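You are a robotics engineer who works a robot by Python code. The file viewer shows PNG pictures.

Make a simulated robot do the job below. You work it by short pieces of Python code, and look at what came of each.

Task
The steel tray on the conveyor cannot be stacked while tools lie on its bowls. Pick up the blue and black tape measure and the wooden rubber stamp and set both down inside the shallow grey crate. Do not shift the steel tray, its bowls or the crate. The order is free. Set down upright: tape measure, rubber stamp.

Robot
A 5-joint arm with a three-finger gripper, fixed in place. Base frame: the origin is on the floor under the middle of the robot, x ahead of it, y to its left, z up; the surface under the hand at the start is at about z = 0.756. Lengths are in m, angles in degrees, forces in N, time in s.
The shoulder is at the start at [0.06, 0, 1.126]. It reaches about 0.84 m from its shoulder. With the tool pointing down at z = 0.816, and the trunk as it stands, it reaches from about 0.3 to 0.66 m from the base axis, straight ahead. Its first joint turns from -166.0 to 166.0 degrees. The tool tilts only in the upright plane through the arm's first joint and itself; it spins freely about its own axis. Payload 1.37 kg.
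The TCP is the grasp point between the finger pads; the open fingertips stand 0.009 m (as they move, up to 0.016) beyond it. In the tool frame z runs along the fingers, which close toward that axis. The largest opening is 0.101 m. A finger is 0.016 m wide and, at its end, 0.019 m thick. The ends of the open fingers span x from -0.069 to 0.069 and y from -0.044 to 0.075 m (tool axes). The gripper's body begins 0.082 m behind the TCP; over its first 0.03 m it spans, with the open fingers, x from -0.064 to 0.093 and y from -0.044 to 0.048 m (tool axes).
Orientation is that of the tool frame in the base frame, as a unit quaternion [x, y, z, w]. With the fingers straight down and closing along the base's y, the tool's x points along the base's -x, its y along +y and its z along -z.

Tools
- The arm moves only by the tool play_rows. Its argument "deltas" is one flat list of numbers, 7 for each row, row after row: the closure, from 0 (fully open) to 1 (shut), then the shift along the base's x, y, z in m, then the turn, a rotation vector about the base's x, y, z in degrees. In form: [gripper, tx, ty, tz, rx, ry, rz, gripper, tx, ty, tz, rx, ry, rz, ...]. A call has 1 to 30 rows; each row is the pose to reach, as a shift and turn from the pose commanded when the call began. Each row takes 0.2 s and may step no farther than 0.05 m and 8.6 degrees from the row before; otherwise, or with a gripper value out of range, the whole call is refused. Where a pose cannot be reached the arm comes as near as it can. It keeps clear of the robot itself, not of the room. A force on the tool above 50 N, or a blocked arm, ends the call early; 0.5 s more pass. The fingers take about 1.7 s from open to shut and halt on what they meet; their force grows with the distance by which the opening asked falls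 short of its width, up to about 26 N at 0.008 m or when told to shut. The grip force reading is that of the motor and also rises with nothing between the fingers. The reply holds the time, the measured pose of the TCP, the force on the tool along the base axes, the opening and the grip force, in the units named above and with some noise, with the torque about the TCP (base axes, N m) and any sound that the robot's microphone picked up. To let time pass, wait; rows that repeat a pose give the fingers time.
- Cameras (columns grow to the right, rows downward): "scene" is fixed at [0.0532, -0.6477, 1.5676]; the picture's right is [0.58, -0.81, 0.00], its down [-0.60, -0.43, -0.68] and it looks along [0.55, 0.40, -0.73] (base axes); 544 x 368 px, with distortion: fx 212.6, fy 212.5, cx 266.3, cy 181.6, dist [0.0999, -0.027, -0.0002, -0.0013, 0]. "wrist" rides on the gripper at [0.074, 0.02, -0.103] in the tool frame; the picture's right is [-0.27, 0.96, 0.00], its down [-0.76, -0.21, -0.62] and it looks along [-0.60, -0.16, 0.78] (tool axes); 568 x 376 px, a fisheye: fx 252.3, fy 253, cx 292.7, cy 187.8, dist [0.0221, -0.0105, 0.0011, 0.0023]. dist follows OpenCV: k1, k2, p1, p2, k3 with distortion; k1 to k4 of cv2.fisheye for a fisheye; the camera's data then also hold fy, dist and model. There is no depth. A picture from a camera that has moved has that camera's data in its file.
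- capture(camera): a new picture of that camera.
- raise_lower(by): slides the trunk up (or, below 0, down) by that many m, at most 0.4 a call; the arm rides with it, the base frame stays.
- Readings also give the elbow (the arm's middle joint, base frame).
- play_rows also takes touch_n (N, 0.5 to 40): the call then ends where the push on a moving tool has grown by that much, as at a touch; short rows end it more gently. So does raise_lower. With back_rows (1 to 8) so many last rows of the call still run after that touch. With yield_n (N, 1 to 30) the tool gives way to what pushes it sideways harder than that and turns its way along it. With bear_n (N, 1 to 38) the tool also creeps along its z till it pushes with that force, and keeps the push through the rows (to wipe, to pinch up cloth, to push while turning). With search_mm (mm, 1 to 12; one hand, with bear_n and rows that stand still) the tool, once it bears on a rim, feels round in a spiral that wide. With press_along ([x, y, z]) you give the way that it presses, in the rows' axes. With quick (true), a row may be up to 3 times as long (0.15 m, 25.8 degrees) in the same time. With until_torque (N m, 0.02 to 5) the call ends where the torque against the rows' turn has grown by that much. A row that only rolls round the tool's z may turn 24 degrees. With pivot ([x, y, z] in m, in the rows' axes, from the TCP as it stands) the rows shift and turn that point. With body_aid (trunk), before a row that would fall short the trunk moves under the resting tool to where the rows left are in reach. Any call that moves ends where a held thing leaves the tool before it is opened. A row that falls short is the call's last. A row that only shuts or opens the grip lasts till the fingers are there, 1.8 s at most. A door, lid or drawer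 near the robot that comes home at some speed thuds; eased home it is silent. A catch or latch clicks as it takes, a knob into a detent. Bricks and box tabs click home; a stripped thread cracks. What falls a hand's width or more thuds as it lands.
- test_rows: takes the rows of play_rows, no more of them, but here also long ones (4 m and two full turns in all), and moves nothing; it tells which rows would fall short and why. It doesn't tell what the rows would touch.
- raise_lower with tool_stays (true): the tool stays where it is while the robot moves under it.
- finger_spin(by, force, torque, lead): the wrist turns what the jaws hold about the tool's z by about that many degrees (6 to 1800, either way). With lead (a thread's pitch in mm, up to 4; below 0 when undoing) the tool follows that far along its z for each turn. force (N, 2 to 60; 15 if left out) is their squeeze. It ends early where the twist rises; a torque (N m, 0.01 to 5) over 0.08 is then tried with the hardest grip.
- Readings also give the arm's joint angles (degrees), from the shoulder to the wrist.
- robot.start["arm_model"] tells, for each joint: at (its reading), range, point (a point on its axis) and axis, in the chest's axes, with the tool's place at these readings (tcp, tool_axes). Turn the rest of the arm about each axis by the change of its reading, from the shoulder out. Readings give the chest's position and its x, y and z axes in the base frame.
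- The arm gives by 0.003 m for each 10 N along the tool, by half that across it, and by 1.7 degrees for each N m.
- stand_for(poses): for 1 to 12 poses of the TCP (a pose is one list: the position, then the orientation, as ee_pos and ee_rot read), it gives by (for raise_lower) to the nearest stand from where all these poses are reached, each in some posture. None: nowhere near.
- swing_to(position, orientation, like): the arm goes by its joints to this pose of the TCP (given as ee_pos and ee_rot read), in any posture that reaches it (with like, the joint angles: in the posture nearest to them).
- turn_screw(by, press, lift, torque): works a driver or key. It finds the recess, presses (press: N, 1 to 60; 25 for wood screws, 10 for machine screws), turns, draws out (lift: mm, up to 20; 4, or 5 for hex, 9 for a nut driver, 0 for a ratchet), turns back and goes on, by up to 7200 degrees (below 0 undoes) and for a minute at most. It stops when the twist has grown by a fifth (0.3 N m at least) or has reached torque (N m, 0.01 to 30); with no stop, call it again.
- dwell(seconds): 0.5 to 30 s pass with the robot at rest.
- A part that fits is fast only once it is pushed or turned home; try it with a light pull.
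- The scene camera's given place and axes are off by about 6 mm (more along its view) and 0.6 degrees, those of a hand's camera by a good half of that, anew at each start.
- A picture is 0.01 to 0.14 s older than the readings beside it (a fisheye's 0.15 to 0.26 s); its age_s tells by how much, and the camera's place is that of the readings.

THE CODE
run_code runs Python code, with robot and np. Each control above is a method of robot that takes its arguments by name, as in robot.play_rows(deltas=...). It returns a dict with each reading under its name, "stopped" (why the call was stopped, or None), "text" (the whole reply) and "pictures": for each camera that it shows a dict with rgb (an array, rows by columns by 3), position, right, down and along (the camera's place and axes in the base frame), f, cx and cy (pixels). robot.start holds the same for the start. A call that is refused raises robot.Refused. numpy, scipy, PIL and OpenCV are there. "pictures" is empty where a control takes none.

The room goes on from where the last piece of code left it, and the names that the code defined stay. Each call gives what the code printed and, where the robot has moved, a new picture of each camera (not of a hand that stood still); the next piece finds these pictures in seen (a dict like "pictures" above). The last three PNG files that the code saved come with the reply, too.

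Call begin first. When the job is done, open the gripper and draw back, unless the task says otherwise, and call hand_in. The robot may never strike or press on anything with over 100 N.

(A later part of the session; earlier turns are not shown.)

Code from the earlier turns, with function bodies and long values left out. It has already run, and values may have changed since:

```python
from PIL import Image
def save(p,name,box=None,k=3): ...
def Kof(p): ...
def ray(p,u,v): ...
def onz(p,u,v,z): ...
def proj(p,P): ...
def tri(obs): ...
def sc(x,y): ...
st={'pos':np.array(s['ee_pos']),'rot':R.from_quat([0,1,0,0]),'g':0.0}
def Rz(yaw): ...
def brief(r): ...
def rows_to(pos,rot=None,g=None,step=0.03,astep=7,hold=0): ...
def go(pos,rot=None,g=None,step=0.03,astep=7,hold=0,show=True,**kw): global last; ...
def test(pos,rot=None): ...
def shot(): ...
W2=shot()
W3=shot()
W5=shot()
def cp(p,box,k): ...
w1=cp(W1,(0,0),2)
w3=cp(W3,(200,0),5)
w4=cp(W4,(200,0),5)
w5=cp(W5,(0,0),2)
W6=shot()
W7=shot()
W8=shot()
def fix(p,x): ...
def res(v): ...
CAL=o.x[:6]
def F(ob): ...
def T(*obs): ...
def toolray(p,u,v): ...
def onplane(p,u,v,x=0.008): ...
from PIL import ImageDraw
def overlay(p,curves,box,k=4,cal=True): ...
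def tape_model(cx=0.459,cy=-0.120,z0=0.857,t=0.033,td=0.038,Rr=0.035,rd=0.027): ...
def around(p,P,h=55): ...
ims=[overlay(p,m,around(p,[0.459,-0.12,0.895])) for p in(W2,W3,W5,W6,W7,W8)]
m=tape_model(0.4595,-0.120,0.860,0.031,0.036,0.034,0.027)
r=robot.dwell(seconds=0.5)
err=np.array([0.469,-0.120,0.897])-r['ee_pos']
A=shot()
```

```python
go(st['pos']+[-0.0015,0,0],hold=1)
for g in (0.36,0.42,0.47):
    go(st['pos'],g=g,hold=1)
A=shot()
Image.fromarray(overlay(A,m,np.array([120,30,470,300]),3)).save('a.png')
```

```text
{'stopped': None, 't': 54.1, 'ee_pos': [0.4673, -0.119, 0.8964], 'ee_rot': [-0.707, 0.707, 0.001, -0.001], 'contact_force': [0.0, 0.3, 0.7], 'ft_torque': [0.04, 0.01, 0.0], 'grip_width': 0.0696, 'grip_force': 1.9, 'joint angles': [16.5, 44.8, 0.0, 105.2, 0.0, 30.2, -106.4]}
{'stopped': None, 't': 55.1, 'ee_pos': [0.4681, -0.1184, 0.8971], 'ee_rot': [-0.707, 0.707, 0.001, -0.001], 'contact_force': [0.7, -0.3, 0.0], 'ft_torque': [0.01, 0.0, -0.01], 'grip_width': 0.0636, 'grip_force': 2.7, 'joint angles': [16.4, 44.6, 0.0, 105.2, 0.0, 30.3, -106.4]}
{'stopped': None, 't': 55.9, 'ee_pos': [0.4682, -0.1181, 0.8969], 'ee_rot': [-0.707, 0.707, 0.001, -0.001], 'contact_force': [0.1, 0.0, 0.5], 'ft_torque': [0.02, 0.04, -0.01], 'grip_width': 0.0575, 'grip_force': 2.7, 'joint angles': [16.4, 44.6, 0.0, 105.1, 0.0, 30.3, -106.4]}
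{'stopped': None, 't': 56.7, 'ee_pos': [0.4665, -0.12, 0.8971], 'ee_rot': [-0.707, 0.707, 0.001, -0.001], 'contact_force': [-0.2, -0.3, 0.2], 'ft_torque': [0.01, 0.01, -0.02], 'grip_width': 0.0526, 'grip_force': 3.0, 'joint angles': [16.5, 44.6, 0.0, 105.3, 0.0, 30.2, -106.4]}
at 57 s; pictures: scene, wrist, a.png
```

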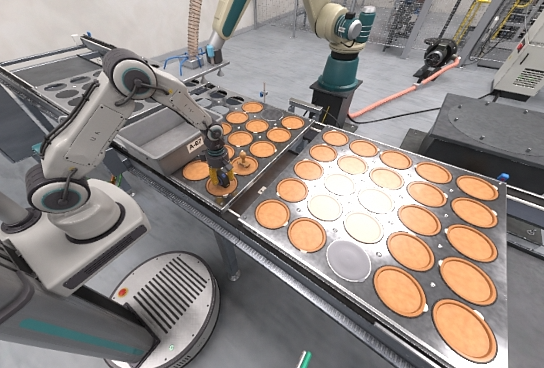

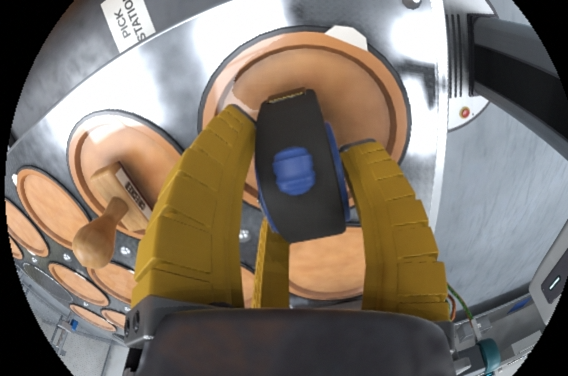

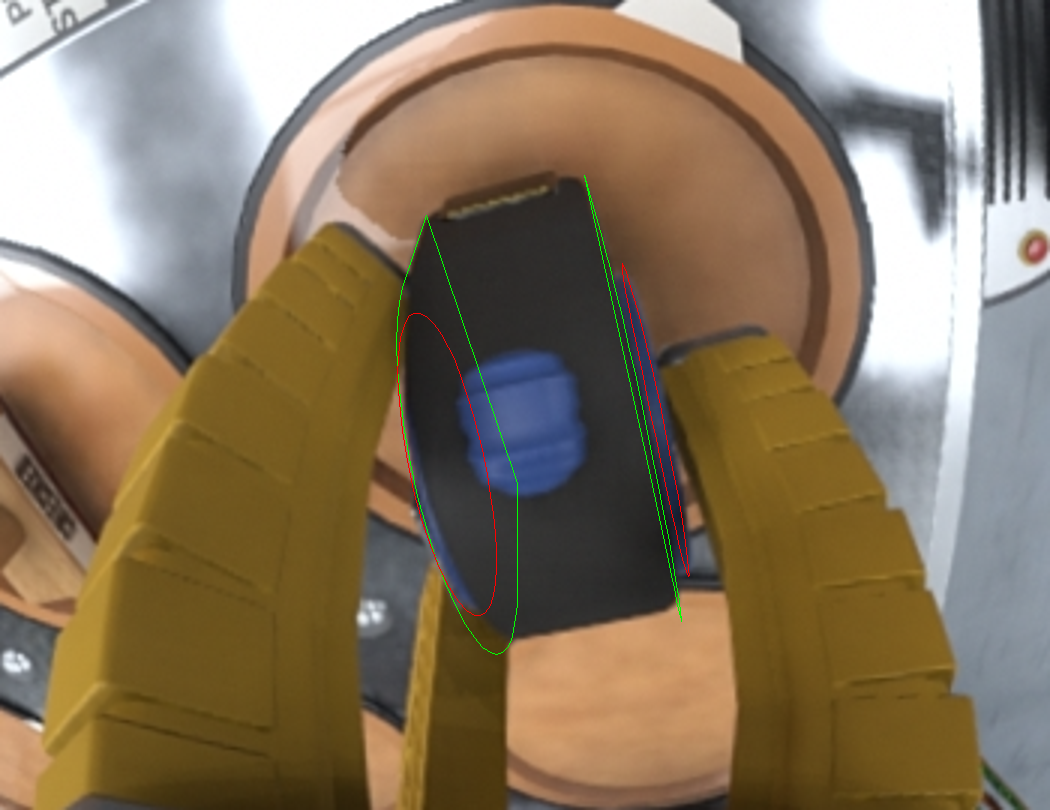

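```python
for g in (0.52,0.57,0.63):
    go(st['pos'],g=g,hold=2)
A=shot()
Image.fromarray(overlay(A,m,np.array([120,30,470,300]),3)).save('a.png')
```

```text
{'stopped': None, 't': 58.4, 'ee_pos': [0.4679, -0.1201, 0.8963], 'ee_rot': [-0.707, 0.707, 0.001, -0.001], 'contact_force': [0.3, -0.1, 1.0], 'ft_torque': [-0.01, 0.01, -0.01], 'grip_width': 0.0481, 'grip_force': 3.7, 'joint angles': [16.5, 44.7, 0.0, 105.1, 0.0, 30.3, -106.4]}
{'stopped': None, 't': 60.5, 'ee_pos': [0.4674, -0.1205, 0.8968], 'ee_rot': [-0.707, 0.707, 0.001, -0.001], 'contact_force': [-0.1, -1.3, 0.3], 'ft_torque': [-0.04, 0.03, 0.01], 'grip_width': 0.0437, 'grip_force': 8.4, 'joint angles': [16.4, 44.6, 0.0, 105.2, 0.0, 30.4, -106.4]}
{'stopped': None, 't': 62.0, 'ee_pos': [0.4674, -0.1203, 0.8972], 'ee_rot': [-0.707, 0.707, 0.003, -0.001], 'contact_force': [0.9, -1.6, 2.2], 'ft_torque': [-0.02, 0.03, 0.0], 'grip_width': 0.0408, 'grip_force': 18.2, 'joint angles': [16.4, 44.6, 0.0, 105.0, 0.0, 30.6, -106.4]}
at 63 s; pictures: scene, wrist, a.png
```

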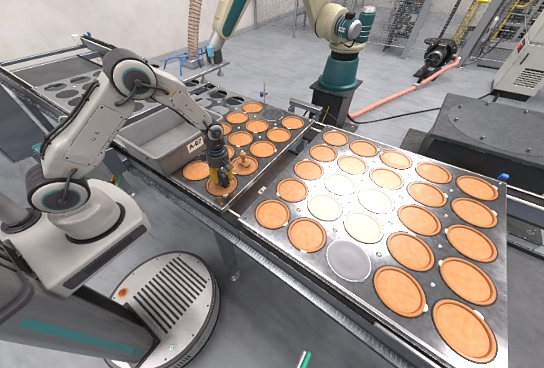

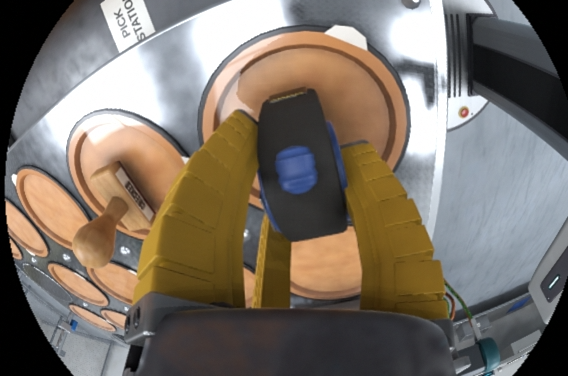

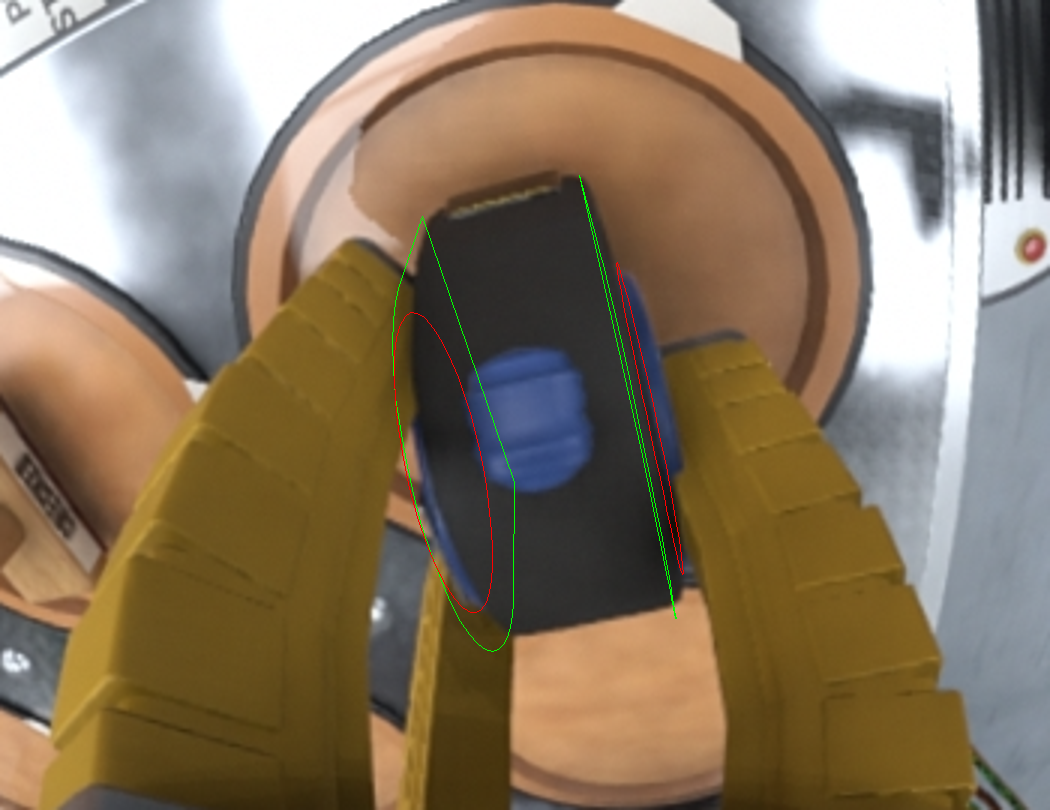

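```python
go(st['pos'],g=0.70,hold=2)
go(st['pos']+[0,0,0.03],step=0.005,hold=1)
r=robot.dwell(seconds=1.5);brief(r)
A=shot()
save(A,'a.png',(120,30,470,300),3)
save(robot.capture(camera='scene')['pictures']['scene'],'b.png',(180,130,270,210),9)
```

```text
{'stopped': None, 't': 63.3, 'ee_pos': [0.4673, -0.1203, 0.8973], 'ee_rot': [-0.707, 0.707, 0.003, -0.001], 'contact_force': [-1.0, -0.7, 1.5], 'ft_torque': [0.01, 0.0, 0.0], 'grip_width': 0.0398, 'grip_force': 26.4, 'joint angles': [16.4, 44.6, 0.0, 105.0, 0.0, 30.6, -106.4]}
{'stopped': None, 't': 65.2, 'ee_pos': [0.4669, -0.1196, 0.9266], 'ee_rot': [-0.707, 0.707, 0.003, -0.001], 'contact_force': [0.5, 0.0, -2.3], 'ft_torque': [0.0, -0.01, 0.03], 'grip_width': 0.0398, 'grip_force': 26.2, 'joint angles': [16.3, 40.9, 0.0, 104.7, 0.0, 34.7, -106.3]}
{'stopped': None, 't': 66.7, 'ee_pos': [0.4667, -0.1197, 0.9266], 'ee_rot': [-0.707, 0.707, 0.003, -0.001], 'contact_force': [-0.2, -0.5, -2.6], 'ft_torque': [-0.03, -0.01, 0.0], 'grip_width': 0.0398, 'grip_force': 25.8, 'joint angles': [16.3, 40.8, 0.0, 104.7, 0.0, 34.7, -106.3]}
at 67 s; pictures: scene, wrist, a.png, b.png
```

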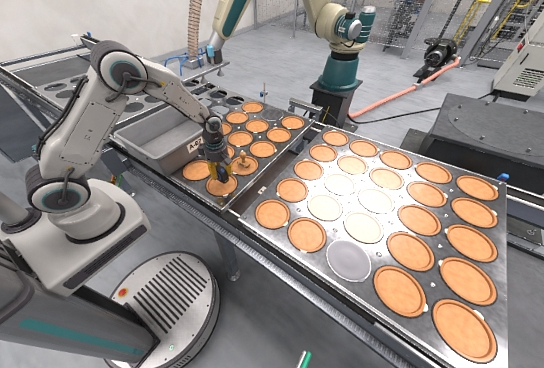

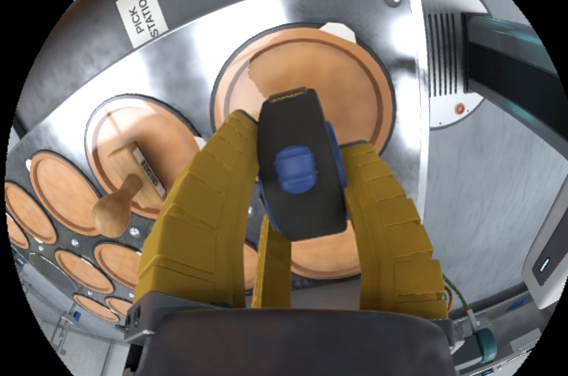

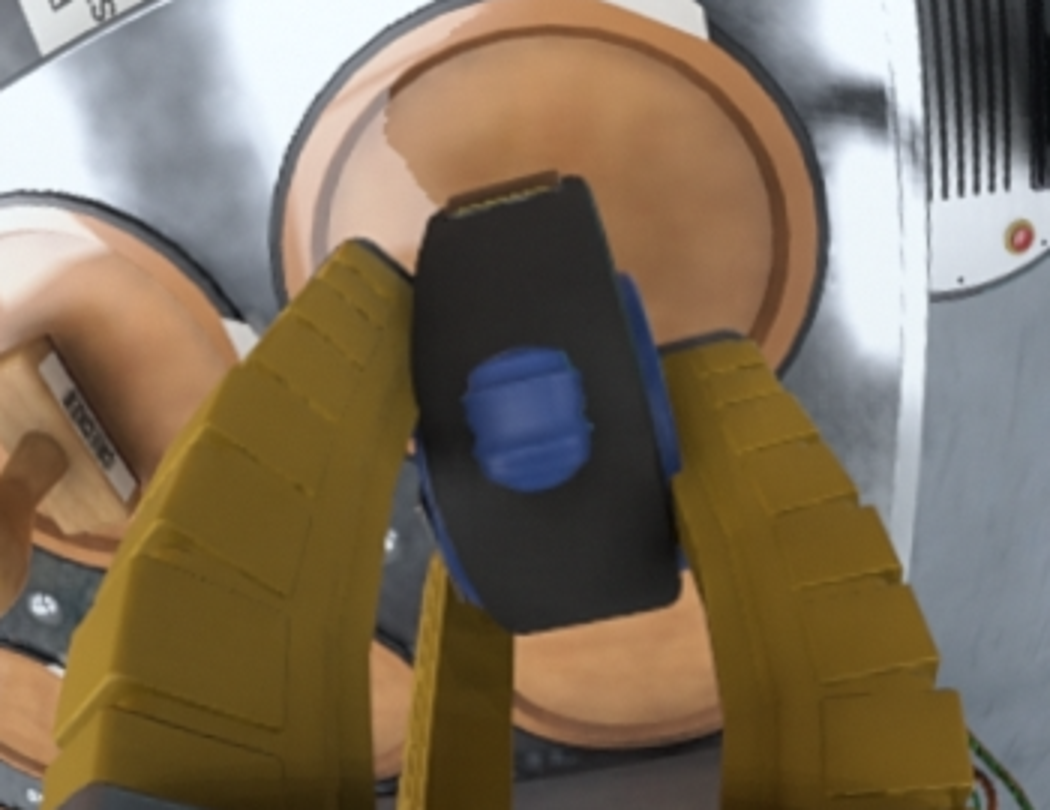

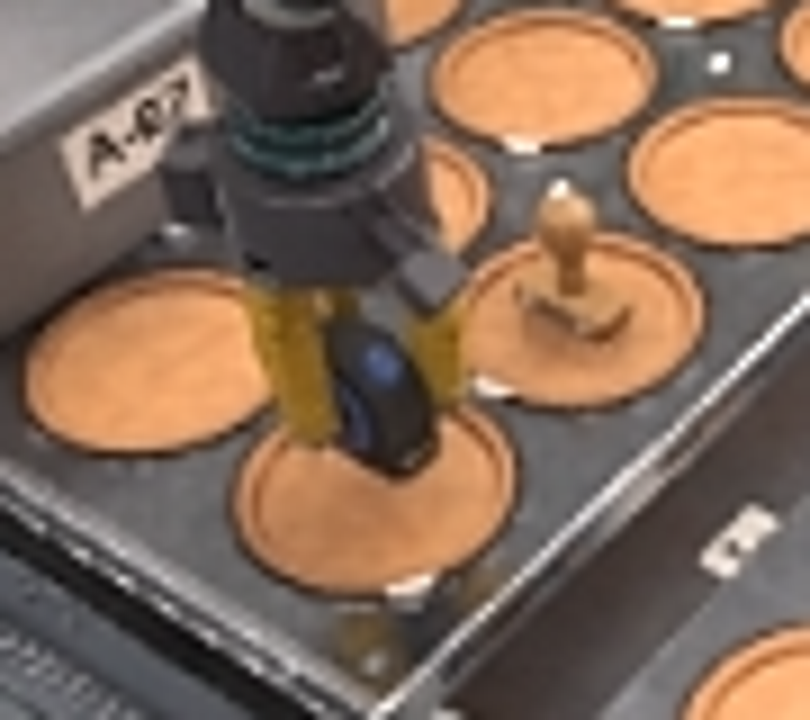

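```python
go([st['pos'][0],st['pos'][1],1.07],step=0.015)
go([0.465,0.245,1.07],step=0.02)
go([0.465,0.245,0.94],step=0.012,touch_n=5)
r=robot.dwell(seconds=1.0);brief(r)
save(robot.capture(camera='scene')['pictures']['scene'],'b.png',(100,70,260,200),6)
```

```text
{'stopped': None, 't': 69.7, 'ee_pos': [0.4673, -0.1195, 1.0722], 'ee_rot': [-0.707, 0.707, 0.0, 0.0], 'contact_force': [1.0, 0.5, -3.3], 'ft_torque': [0.02, -0.01, -0.02], 'grip_width': 0.0398, 'grip_force': 25.3, 'joint angles': [16.4, 26.4, 0.0, 94.8, 0.0, 58.9, -106.4]}
{'stopped': None, 't': 74.6, 'ee_pos': [0.4656, 0.2437, 1.0713], 'ee_rot': [-0.707, 0.707, -0.001, -0.001], 'contact_force': [0.5, -0.5, -2.2], 'ft_torque': [0.01, 0.0, -0.01], 'grip_width': 0.0395, 'grip_force': 26.0, 'joint angles': [-30.9, 34.2, 0.0, 80.6, 0.0, 65.3, -59.1]}
{'stopped': None, 't': 80.2, 'ee_pos': [0.4646, 0.244, 0.9406], 'ee_rot': [-0.707, 0.707, -0.001, -0.001], 'contact_force': [-0.5, 0.5, -3.1], 'ft_torque': [0.0, -0.06, -0.02], 'grip_width': 0.0395, 'grip_force': 25.4, 'joint angles': [-31.0, 44.8, 0.0, 90.9, 0.0, 44.4, -59.0]}
{'stopped': None, 't': 81.2, 'ee_pos': [0.4648, 0.2441, 0.9411], 'ee_rot': [-0.707, 0.707, -0.001, -0.001], 'contact_force': [0.4, -0.1, -2.6], 'ft_torque': [0.01, -0.04, -0.01], 'grip_width': 0.0395, 'grip_force': 25.7, 'joint angles': [-31.0, 44.8, 0.0, 90.9, 0.0, 44.4, -59.0]}
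at 81 s; pictures: scene, wrist, b.png
```

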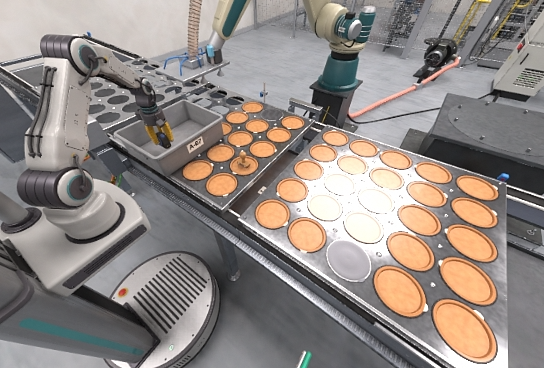

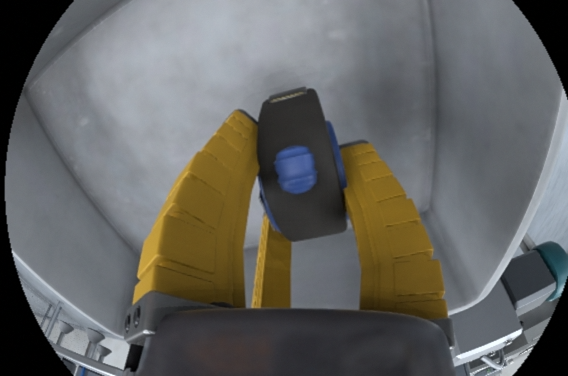

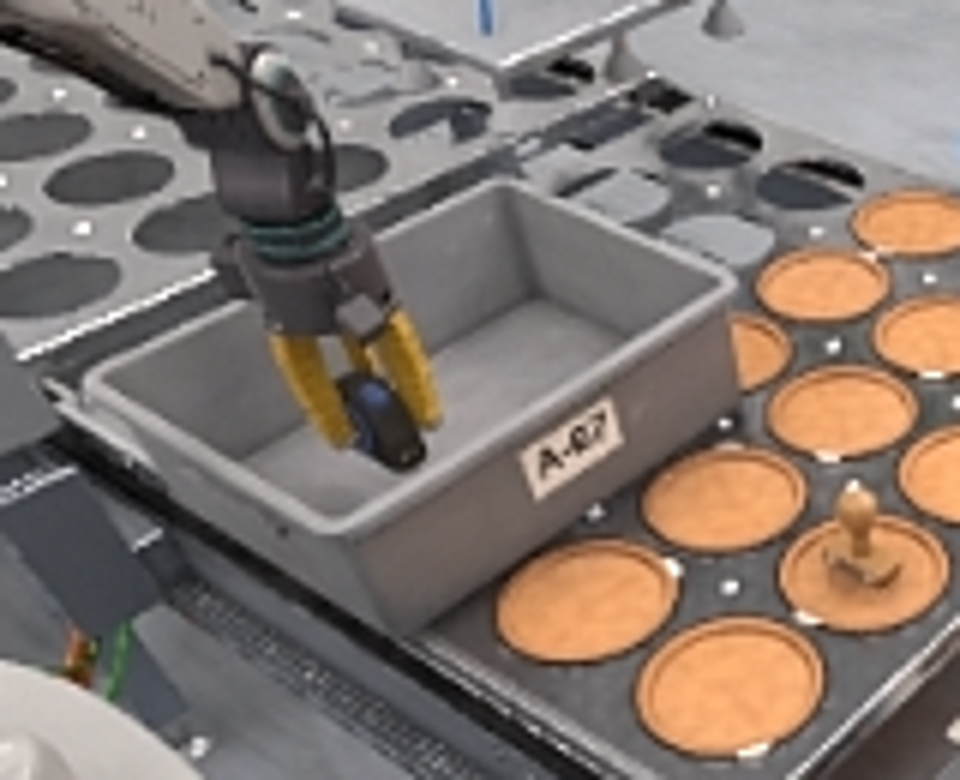

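```python
r=go([0.465,0.245,0.918],step=0.004,touch_n=3)
if not r['stopped']:
    r=go([0.465,0.245,0.889],step=0.001,touch_n=3)
r=robot.dwell(seconds=1.0);brief(r)
```

```text
{'stopped': None, 't': 82.8, 'ee_pos': [0.4662, 0.2436, 0.9191], 'ee_rot': [-0.707, 0.707, -0.001, -0.001], 'contact_force': [0.1, -0.2, -3.9], 'ft_torque': [0.0, -0.04, -0.03], 'grip_width': 0.0395, 'grip_force': 24.9, 'joint angles': [-30.9, 47.4, 0.0, 91.1, 0.0, 41.5, -59.1]}
t: 87.4
ee_pos: [0.4642, 0.2451, 0.9038]
ee_rot: [-0.707, 0.707, -0.001, 0.0]
contact_force: [-0.7, 0.7, -0.6]
ft_torque: [0.07, -0.05, 0.01]
grip_width: 0.0395
grip_force: 25.3
joint angles: [-30.9, 49.2, 0.0, 91.6, 0.0, 39.2, -59.1]
elbow: [0.3012, 0.1436, 1.3215]
joints allow a turn about the tool's z of: [230.0, -110.0]
trunk travel left (down, up): [-0.525, 0.065]
chest position: [-0.001, 0.0015, 1.1266]
chest axes: [[1.0, 0.0, -0.0001], [0.0, 1.0, -0.0015], [0.0001, 0.0015, 1.0]]
stopped in row 21: the force on the tool changed by as much as was asked; the commanded pose now lies on the row's line, as far along as the tool got
{'stopped': None, 't': 88.4, 'ee_pos': [0.4642, 0.2451, 0.9038], 'ee_rot': [-0.707, 0.707, -0.001, 0.0], 'contact_force': [0.1, -0.4, -0.9], 'ft_torque': [0.04, -0.03, -0.02], 'grip_width': 0.0395, 'grip_force': 25.7, 'joint angles': [-30.9, 49.2, 0.0, 91.5, 0.0, 39.3, -59.1]}
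at 88 s; pictures: scene, wrist
```

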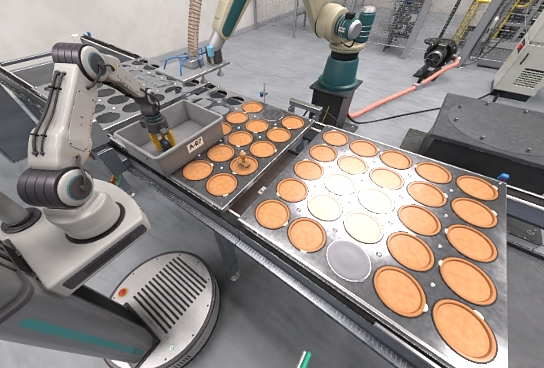

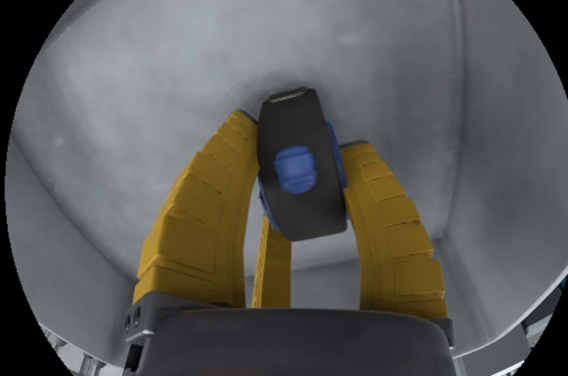

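```python
go(st['pos']+[0,0,-0.0008],hold=3)
for g in (0.60,0.54,0.48,0.40,0.25):
    go(st['pos'],g=g,hold=1)
A=shot()
save(A,'a.png',(120,30,470,300),3)
```

```text
{'stopped': None, 't': 89.3, 'ee_pos': [0.4642, 0.2451, 0.9038], 'ee_rot': [-0.707, 0.707, -0.001, 0.0], 'contact_force': [-1.9, 0.2, -0.5], 'ft_torque': [0.06, -0.02, 0.0], 'grip_width': 0.0395, 'grip_force': 25.4, 'joint angles': [-30.9, 49.2, 0.0, 91.5, 0.0, 39.3, -59.1]}
{'stopped': None, 't': 90.2, 'ee_pos': [0.4643, 0.2456, 0.9033], 'ee_rot': [-0.707, 0.707, -0.001, 0.0], 'contact_force': [-0.5, -0.3, -1.9], 'ft_torque': [0.03, -0.03, 0.0], 'grip_width': 0.042, 'grip_force': 12.0, 'joint angles': [-31.0, 49.3, 0.0, 91.5, 0.0, 39.3, -59.0]}
{'stopped': None, 't': 91.4, 'ee_pos': [0.4655, 0.2446, 0.9018], 'ee_rot': [-0.707, 0.707, -0.001, -0.001], 'contact_force': [0.0, -0.7, -0.1], 'ft_torque': [-0.02, -0.04, 0.03], 'grip_width': 0.0458, 'grip_force': 3.5, 'joint angles': [-30.9, 49.3, 0.0, 91.5, 0.0, 39.2, -59.1]}
{'stopped': None, 't': 92.2, 'ee_pos': [0.4654, 0.2441, 0.9015], 'ee_rot': [-0.707, 0.707, -0.001, -0.001], 'contact_force': [0.5, 0.2, 0.3], 'ft_torque': [-0.01, 0.02, -0.05], 'grip_width': 0.0515, 'grip_force': 3.3, 'joint angles': [-30.9, 49.4, 0.0, 91.6, 0.0, 39.2, -59.1]}
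{'stopped': None, 't': 93.2, 'ee_pos': [0.4653, 0.2445, 0.9017], 'ee_rot': [-0.707, 0.707, -0.001, -0.001], 'contact_force': [0.7, -0.3, 0.6], 'ft_torque': [-0.02, -0.01, -0.01], 'grip_width': 0.0593, 'grip_force': 2.4, 'joint angles': [-30.9, 49.4, 0.0, 91.5, 0.0, 39.3, -59.1]}
{'stopped': None, 't': 94.2, 'ee_pos': [0.4655, 0.2441, 0.9018], 'ee_rot': [0.707, -0.707, 0.0, 0.002], 'contact_force': [-0.6, -0.4, -0.8], 'ft_torque': [0.0, 0.02, 0.0], 'grip_width': 0.0745, 'grip_force': 2.1, 'joint angles': [-30.9, 49.4, 0.0, 91.4, 0.0, 39.4, -59.1]}
at 95 s; pictures: scene, wrist, a.png
```

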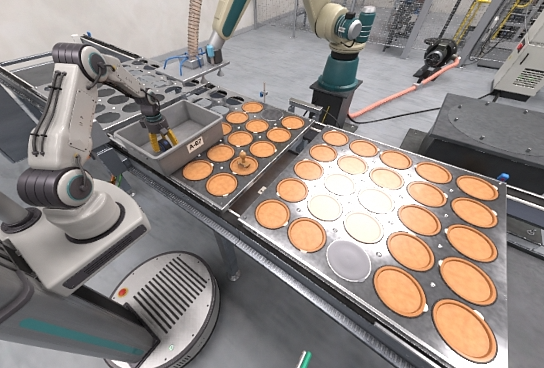

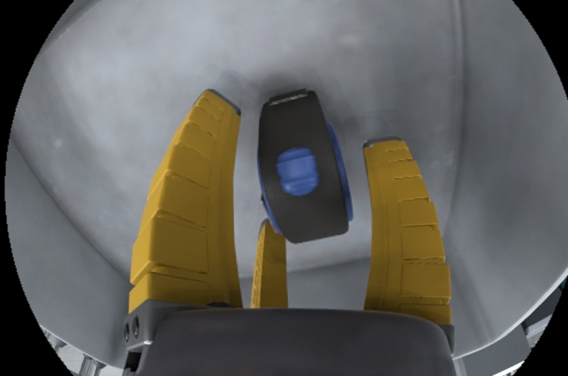

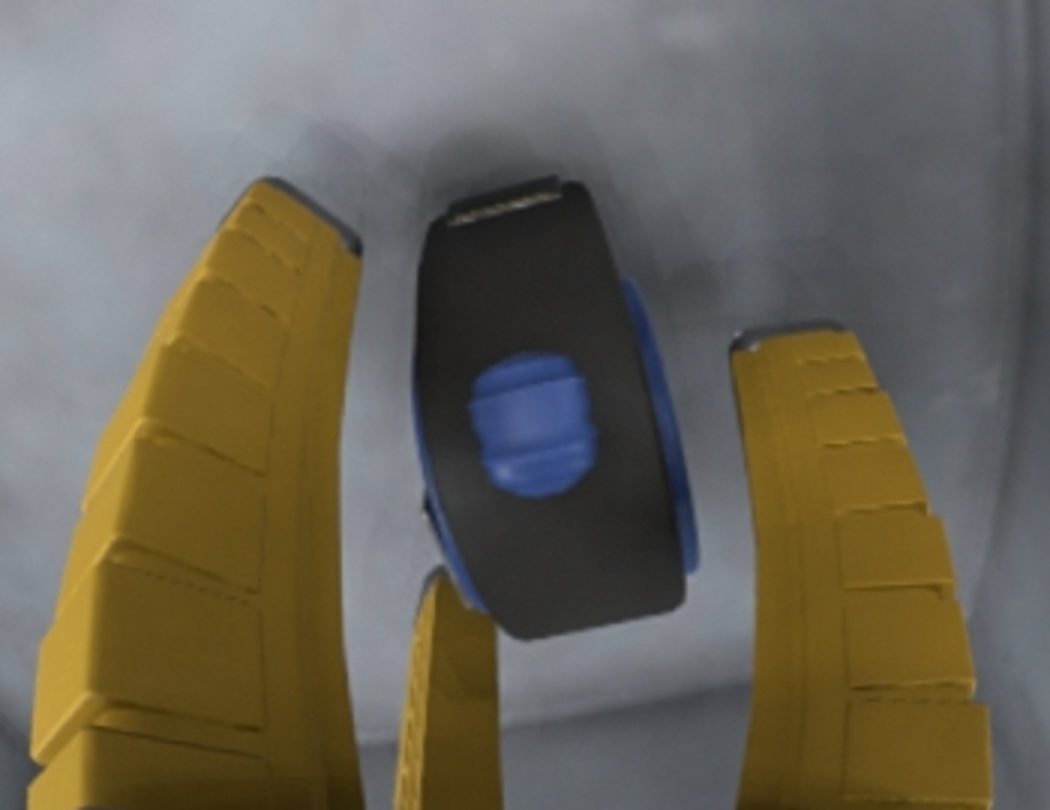

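```python
go(st['pos'],g=0.12,hold=1)
go([0.465,0.245,1.07],step=0.015)
T1=shot(); save(T1,'b.png',None,2)
go([0.61,-0.1194,1.06],step=0.03)
go([0.61,-0.1194,0.98],step=0.015)
W9=shot()
def stamp_model(c=(0.6098,-0.1194,0.918),zb=0.871):
    b=np.linspace(0,2*np.pi,40);x,y,z=c
    cs=[([[x+.015*np.cos(u),y+.015*np.sin(u),z] for u in b],(255,0,0)),([[x+.015*np.cos(u),y,z+.015*np.sin(u)] for u in b],(255,0,0)),([[x,y+.015*np.cos(u),z+.015*np.sin(u)] for u in b],(255,0,0))]
    cs.append(([[x+sx*.014,y+sy*.03,zb] for sx,sy in[(1,1),(1,-1),(-1,-1),(-1,1),(1,1)]],(0,255,0)))
    return cs
Image.fromarray(overlay(W9,stamp_model(),np.array([200,40,400,220]),5)).save('a.png')
```

```text
{'stopped': None, 't': 95.7, 'ee_pos': [0.4655, 0.2445, 0.9021], 'ee_rot': [0.707, -0.707, 0.0, 0.002], 'contact_force': [0.5, 0.0, 0.2], 'ft_torque': [0.0, -0.02, 0.02], 'grip_width': 0.0873, 'grip_force': 1.3, 'joint angles': [-30.9, 49.4, 0.0, 91.3, 0.0, 39.5, -59.1]}
{'stopped': None, 't': 98.6, 'ee_pos': [0.4644, 0.2439, 1.0693], 'ee_rot': [0.707, -0.707, 0.0, 0.002], 'contact_force': [0.4, 1.4, -0.1], 'ft_torque': [0.01, 0.0, -0.01], 'grip_width': 0.0873, 'grip_force': 0.6, 'joint angles': [-30.9, 34.4, 0.0, 80.8, 0.0, 65.0, -59.1]}
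{'stopped': None, 't': 102.4, 'ee_pos': [0.6098, -0.1214, 1.0586], 'ee_rot': [-0.707, 0.707, 0.001, -0.001], 'contact_force': [-0.2, 0.0, 0.7], 'ft_torque': [0.01, 0.03, -0.01], 'grip_width': 0.0873, 'grip_force': 1.2, 'joint angles': [12.4, 55.8, 0.0, 40.5, 0.0, 83.9, -102.4]}
{'stopped': None, 't': 104.1, 'ee_pos': [0.6113, -0.1219, 0.9774], 'ee_rot': [-0.707, 0.707, 0.001, -0.001], 'contact_force': [-0.5, 0.1, -0.5], 'ft_torque': [-0.01, -0.02, 0.01], 'grip_width': 0.0873, 'grip_force': 1.3, 'joint angles': [12.5, 58.3, 0.0, 52.3, 0.0, 69.5, -102.5]}
at 105 s; pictures: scene, wrist, b.png, a.png
```

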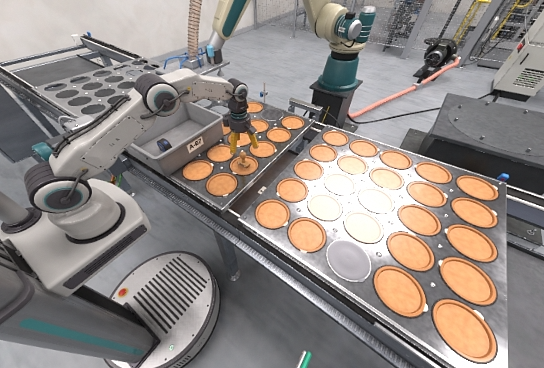

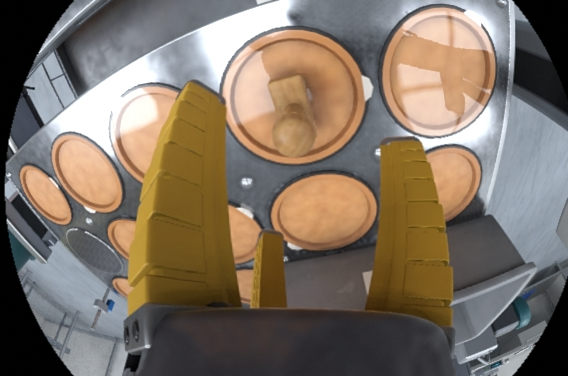

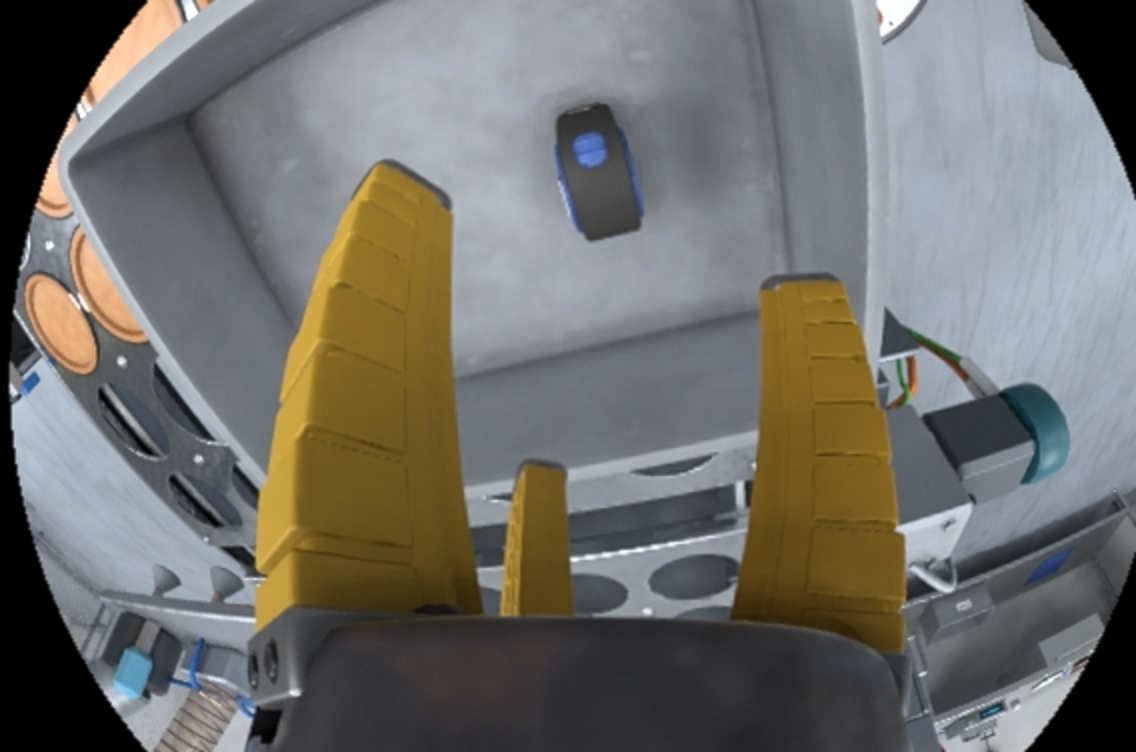

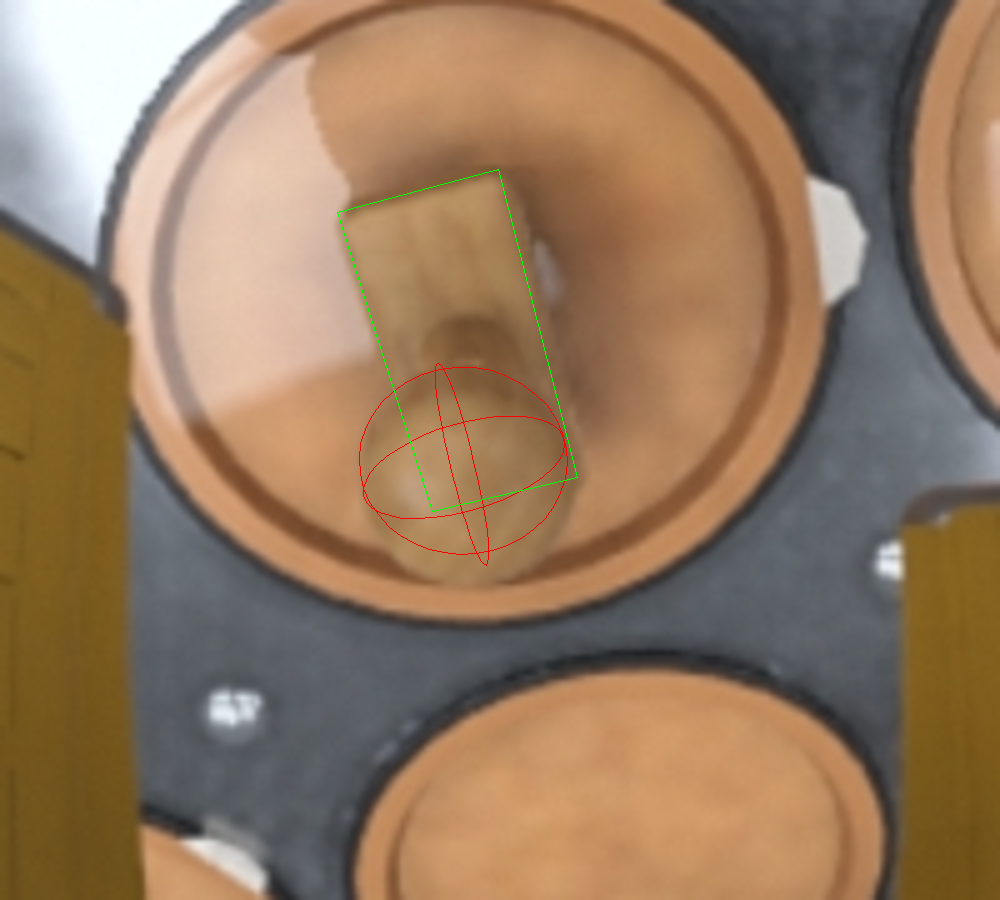

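```python
w9=cp(W9,(200,40),5)
print(T(w1(656,369),w3(628,975),w4(505,508),w5(494,295),w9(470,478)))
tgt=np.array([0.6095,-0.1194,0.920])
go(tgt+[-0.001,0.0015,0.001],g=0.2,step=0.01,touch_n=4)
r=robot.dwell(seconds=0.5);brief(r)
err=tgt-r['ee_pos'];print(err)
if np.abs(err).max()>0.0012: go(st['pos']+err*0.8,hold=1)
go(st['pos'],g=0.52,hold=2)
A=shot()
Image.fromarray(overlay(A,stamp_model((0.6095,-0.1194,0.921)),np.array([200,60,400,260]),5)).save('a.png')
save(robot.capture(camera='scene')['pictures']['scene'],'b.png',(200,110,290,190),9)
```

```text
(array([ 0.6092, -0.1186,  0.9184]), [array([-0.6,  1.2]), array([ 1.3, -0.9]), array([ 0.2, -0.6]), array([0.6, 0.6]), array([-0.3, -1.7])])
{'stopped': None, 't': 107.4, 'ee_pos': [0.6096, -0.1198, 0.9182], 'ee_rot': [-0.707, 0.707, 0.001, -0.001], 'contact_force': [-0.2, -1.2, 0.2], 'ft_torque': [-0.02, 0.03, -0.01], 'grip_width': 0.0797, 'grip_force': 1.8, 'joint angles': [12.4, 62.4, 0.0, 56.7, 0.0, 61.1, -102.4]}
{'stopped': None, 't': 107.9, 'ee_pos': [0.6101, -0.1193, 0.9186], 'ee_rot': [-0.707, 0.707, 0.001, 0.0], 'contact_force': [-0.3, -0.1, 0.0], 'ft_torque': [0.02, 0.0, -0.01], 'grip_width': 0.0797, 'grip_force': 1.5, 'joint angles': [12.3, 62.4, 0.0, 56.5, 0.0, 61.2, -102.3]}
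[-0.0006 -0.0001  0.0014]
{'stopped': None, 't': 108.4, 'ee_pos': [0.6095, -0.1191, 0.9206], 'ee_rot': [-0.707, 0.707, 0.001, -0.001], 'contact_force': [0.2, -0.6, -0.3], 'ft_torque': [-0.01, -0.04, -0.02], 'grip_width': 0.0797, 'grip_force': 1.7, 'joint angles': [12.4, 62.2, 0.0, 56.7, 0.0, 61.2, -102.4]}
{'stopped': None, 't': 110.0, 'ee_pos': [0.6093, -0.1194, 0.921], 'ee_rot': [-0.707, 0.707, 0.001, -0.001], 'contact_force': [-0.2, 0.0, -0.2], 'ft_torque': [0.01, 0.0, -0.02], 'grip_width': 0.0479, 'grip_force': 2.8, 'joint angles': [12.4, 62.2, 0.0, 56.7, 0.0, 61.2, -102.4]}
at 111 s; pictures: scene, wrist, a.png, b.png
```

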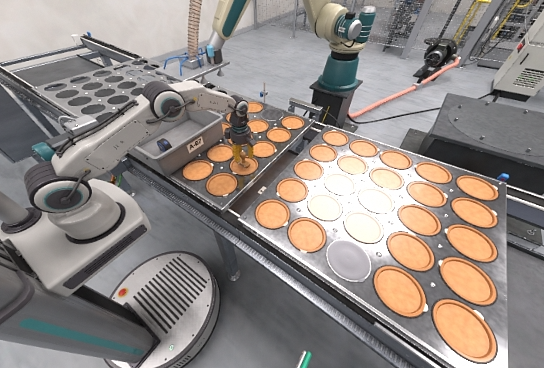

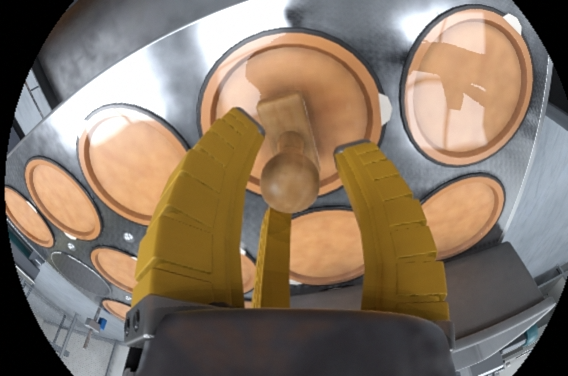

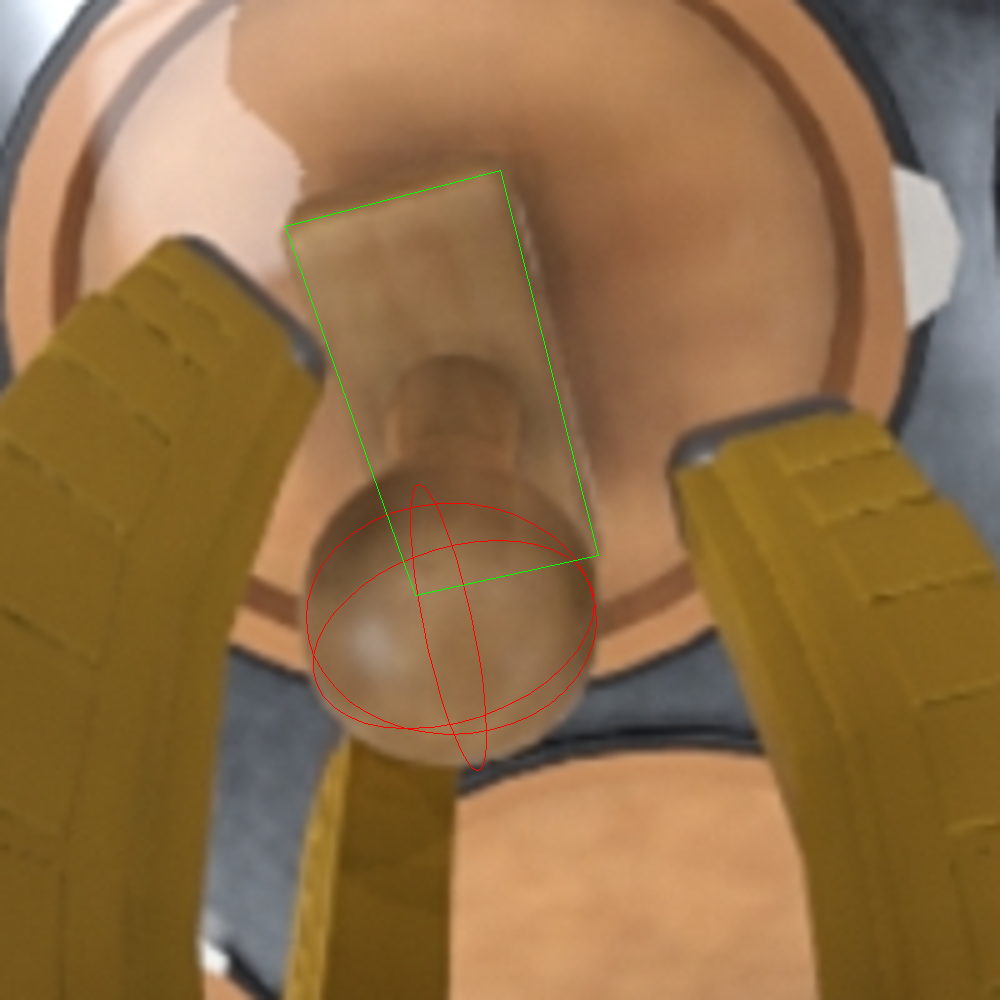

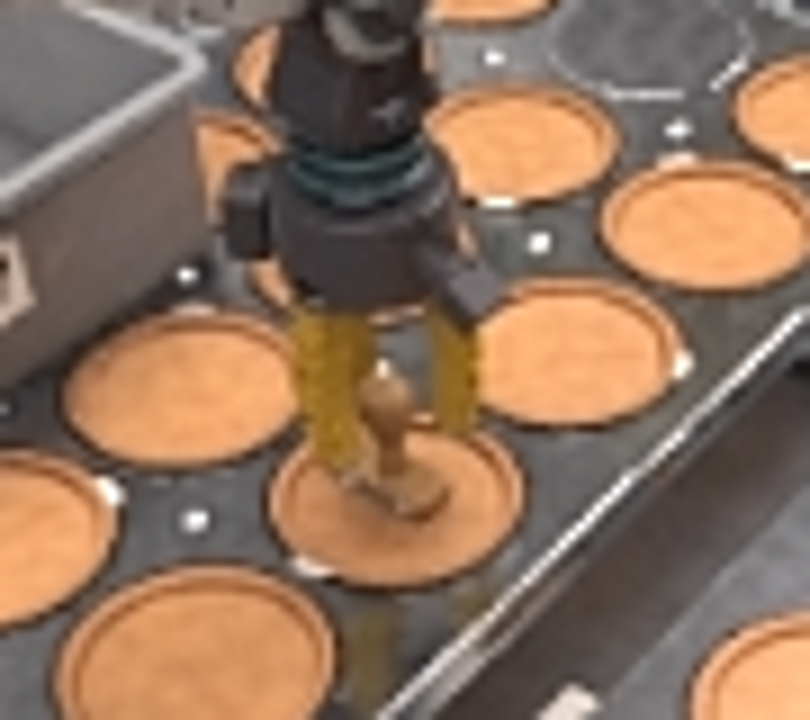

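```python
go(st['pos']+[0,0,-0.0015],hold=1)
for g in (0.60,0.66,0.72,0.78,0.83):
    r=go(st['pos'],g=g,hold=2)
    if r['grip_force']>18: break
A=shot()
Image.fromarray(overlay(A,stamp_model((0.6095,-0.1194,0.921)),np.array([200,60,400,260]),5)).save('a.png')
```

```text
{'stopped': None, 't': 111.0, 'ee_pos': [0.6083, -0.1191, 0.9187], 'ee_rot': [-0.707, 0.707, 0.001, -0.001], 'contact_force': [0.1, 0.6, -0.3], 'ft_torque': [0.0, 0.02, 0.0], 'grip_width': 0.0479, 'grip_force': 2.5, 'joint angles': [12.3, 62.4, 0.0, 56.5, 0.0, 61.2, -102.3]}
{'stopped': None, 't': 112.2, 'ee_pos': [0.608, -0.1193, 0.9183], 'ee_rot': [-0.707, 0.707, 0.001, -0.001], 'contact_force': [0.2, 0.7, 0.6], 'ft_torque': [-0.03, -0.01, 0.0], 'grip_width': 0.0393, 'grip_force': 3.5, 'joint angles': [12.4, 62.4, 0.0, 56.7, 0.0, 61.1, -102.4]}
{'stopped': None, 't': 113.4, 'ee_pos': [0.6081, -0.1193, 0.9188], 'ee_rot': [-0.707, 0.707, 0.001, -0.001], 'contact_force': [0.7, -0.2, 0.8], 'ft_torque': [-0.01, 0.02, 0.0], 'grip_width': 0.0334, 'grip_force': 3.3, 'joint angles': [12.4, 62.4, 0.0, 56.5, 0.0, 61.2, -102.4]}
{'stopped': None, 't': 114.6, 'ee_pos': [0.6089, -0.1205, 0.92], 'ee_rot': [-0.707, 0.707, 0.001, -0.001], 'contact_force': [0.3, 0.6, 0.0], 'ft_torque': [-0.04, -0.01, -0.01], 'grip_width': 0.0276, 'grip_force': 3.7, 'joint angles': [12.4, 62.4, 0.0, 56.7, 0.0, 61.2, -102.4]}
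{'stopped': None, 't': 115.8, 'ee_pos': [0.609, -0.1204, 0.9201], 'ee_rot': [-0.707, 0.707, 0.002, -0.001], 'contact_force': [-0.2, -0.6, -0.2], 'ft_torque': [-0.03, 0.04, 0.03], 'grip_width': 0.0252, 'grip_force': 14.4, 'joint angles': [12.4, 62.4, 0.0, 56.5, 0.0, 61.3, -102.4]}
{'stopped': None, 't': 116.6, 'ee_pos': [0.6104, -0.1205, 0.9195], 'ee_rot': [-0.707, 0.707, 0.002, -0.001], 'contact_force': [0.6, 0.6, 0.5], 'ft_torque': [0.05, 0.0, 0.0], 'grip_width': 0.0249, 'grip_force': 24.9, 'joint angles': [12.3, 62.6, 0.0, 56.2, 0.0, 61.5, -102.3]}
at 117 s; pictures: scene, wrist, a.png
```

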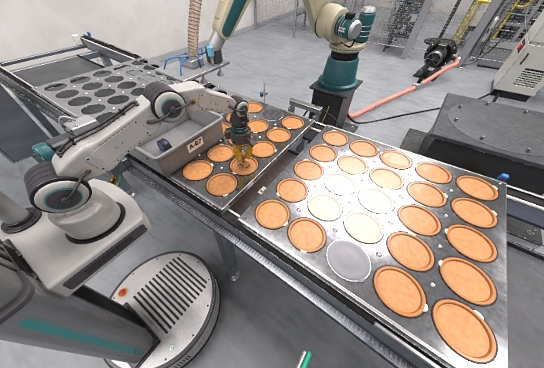

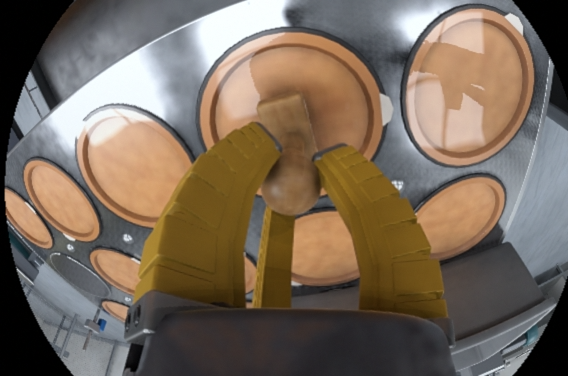

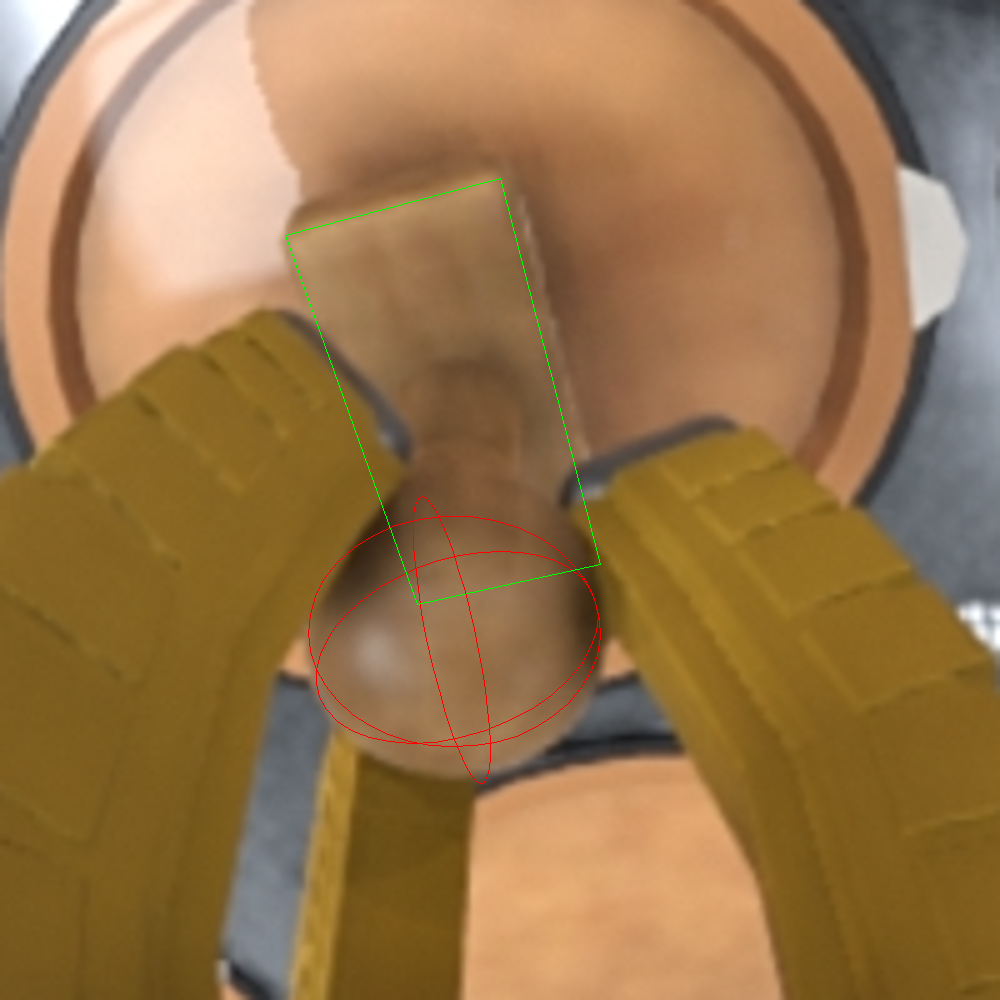

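```python
go(st['pos']+[0,0,0.03],step=0.005,hold=1)
r=robot.dwell(seconds=1.5);brief(r)
A=shot()
save(A,'a.png',(200,60,400,260),5)
save(robot.capture(camera='scene')['pictures']['scene'],'b.png',(200,110,290,190),9)
test([0.595,0.235,1.05]);test([0.595,0.235,0.92])
```

```text
t: 119.5
ee_pos: [0.6095, -0.1207, 0.9494]
ee_rot: [-0.707, 0.707, 0.002, -0.001]
contact_force: [0.2, -0.5, -0.1]
ft_torque: [-0.02, 0.05, 0.01]
grip_width: 0.017
grip_force: 4.1
joint angles: [12.3, 60.0, 0.0, 55.2, 0.0, 65.1, -102.3]
elbow: [0.3614, -0.0659, 1.2648]
joints allow a turn about the tool's z of: [270.0, -70.0]
trunk travel left (down, up): [-0.525, 0.065]
chest position: [-0.0006, 0.0011, 1.1259]
chest axes: [[1.0, 0.0, -0.0005], [0.0, 1.0, -0.0004], [0.0005, 0.0004, 1.0]]
stopped in row 8: the held thing left the tool; the commanded pose is now the measured one
{'stopped': None, 't': 121.0, 'ee_pos': [0.6095, -0.1207, 0.9494], 'ee_rot': [-0.707, 0.707, 0.002, -0.001], 'contact_force': [0.8, -1.0, -0.6], 'ft_torque': [0.02, -0.02, 0.04], 'grip_width': 0.017, 'grip_force': 4.3, 'joint angles': [12.3, 60.0, 0.0, 55.2, 0.0, 65.1, -102.3]}
every row is in reach
every row is in reach
at 122 s; pictures: scene, wrist, a.png, b.png
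```

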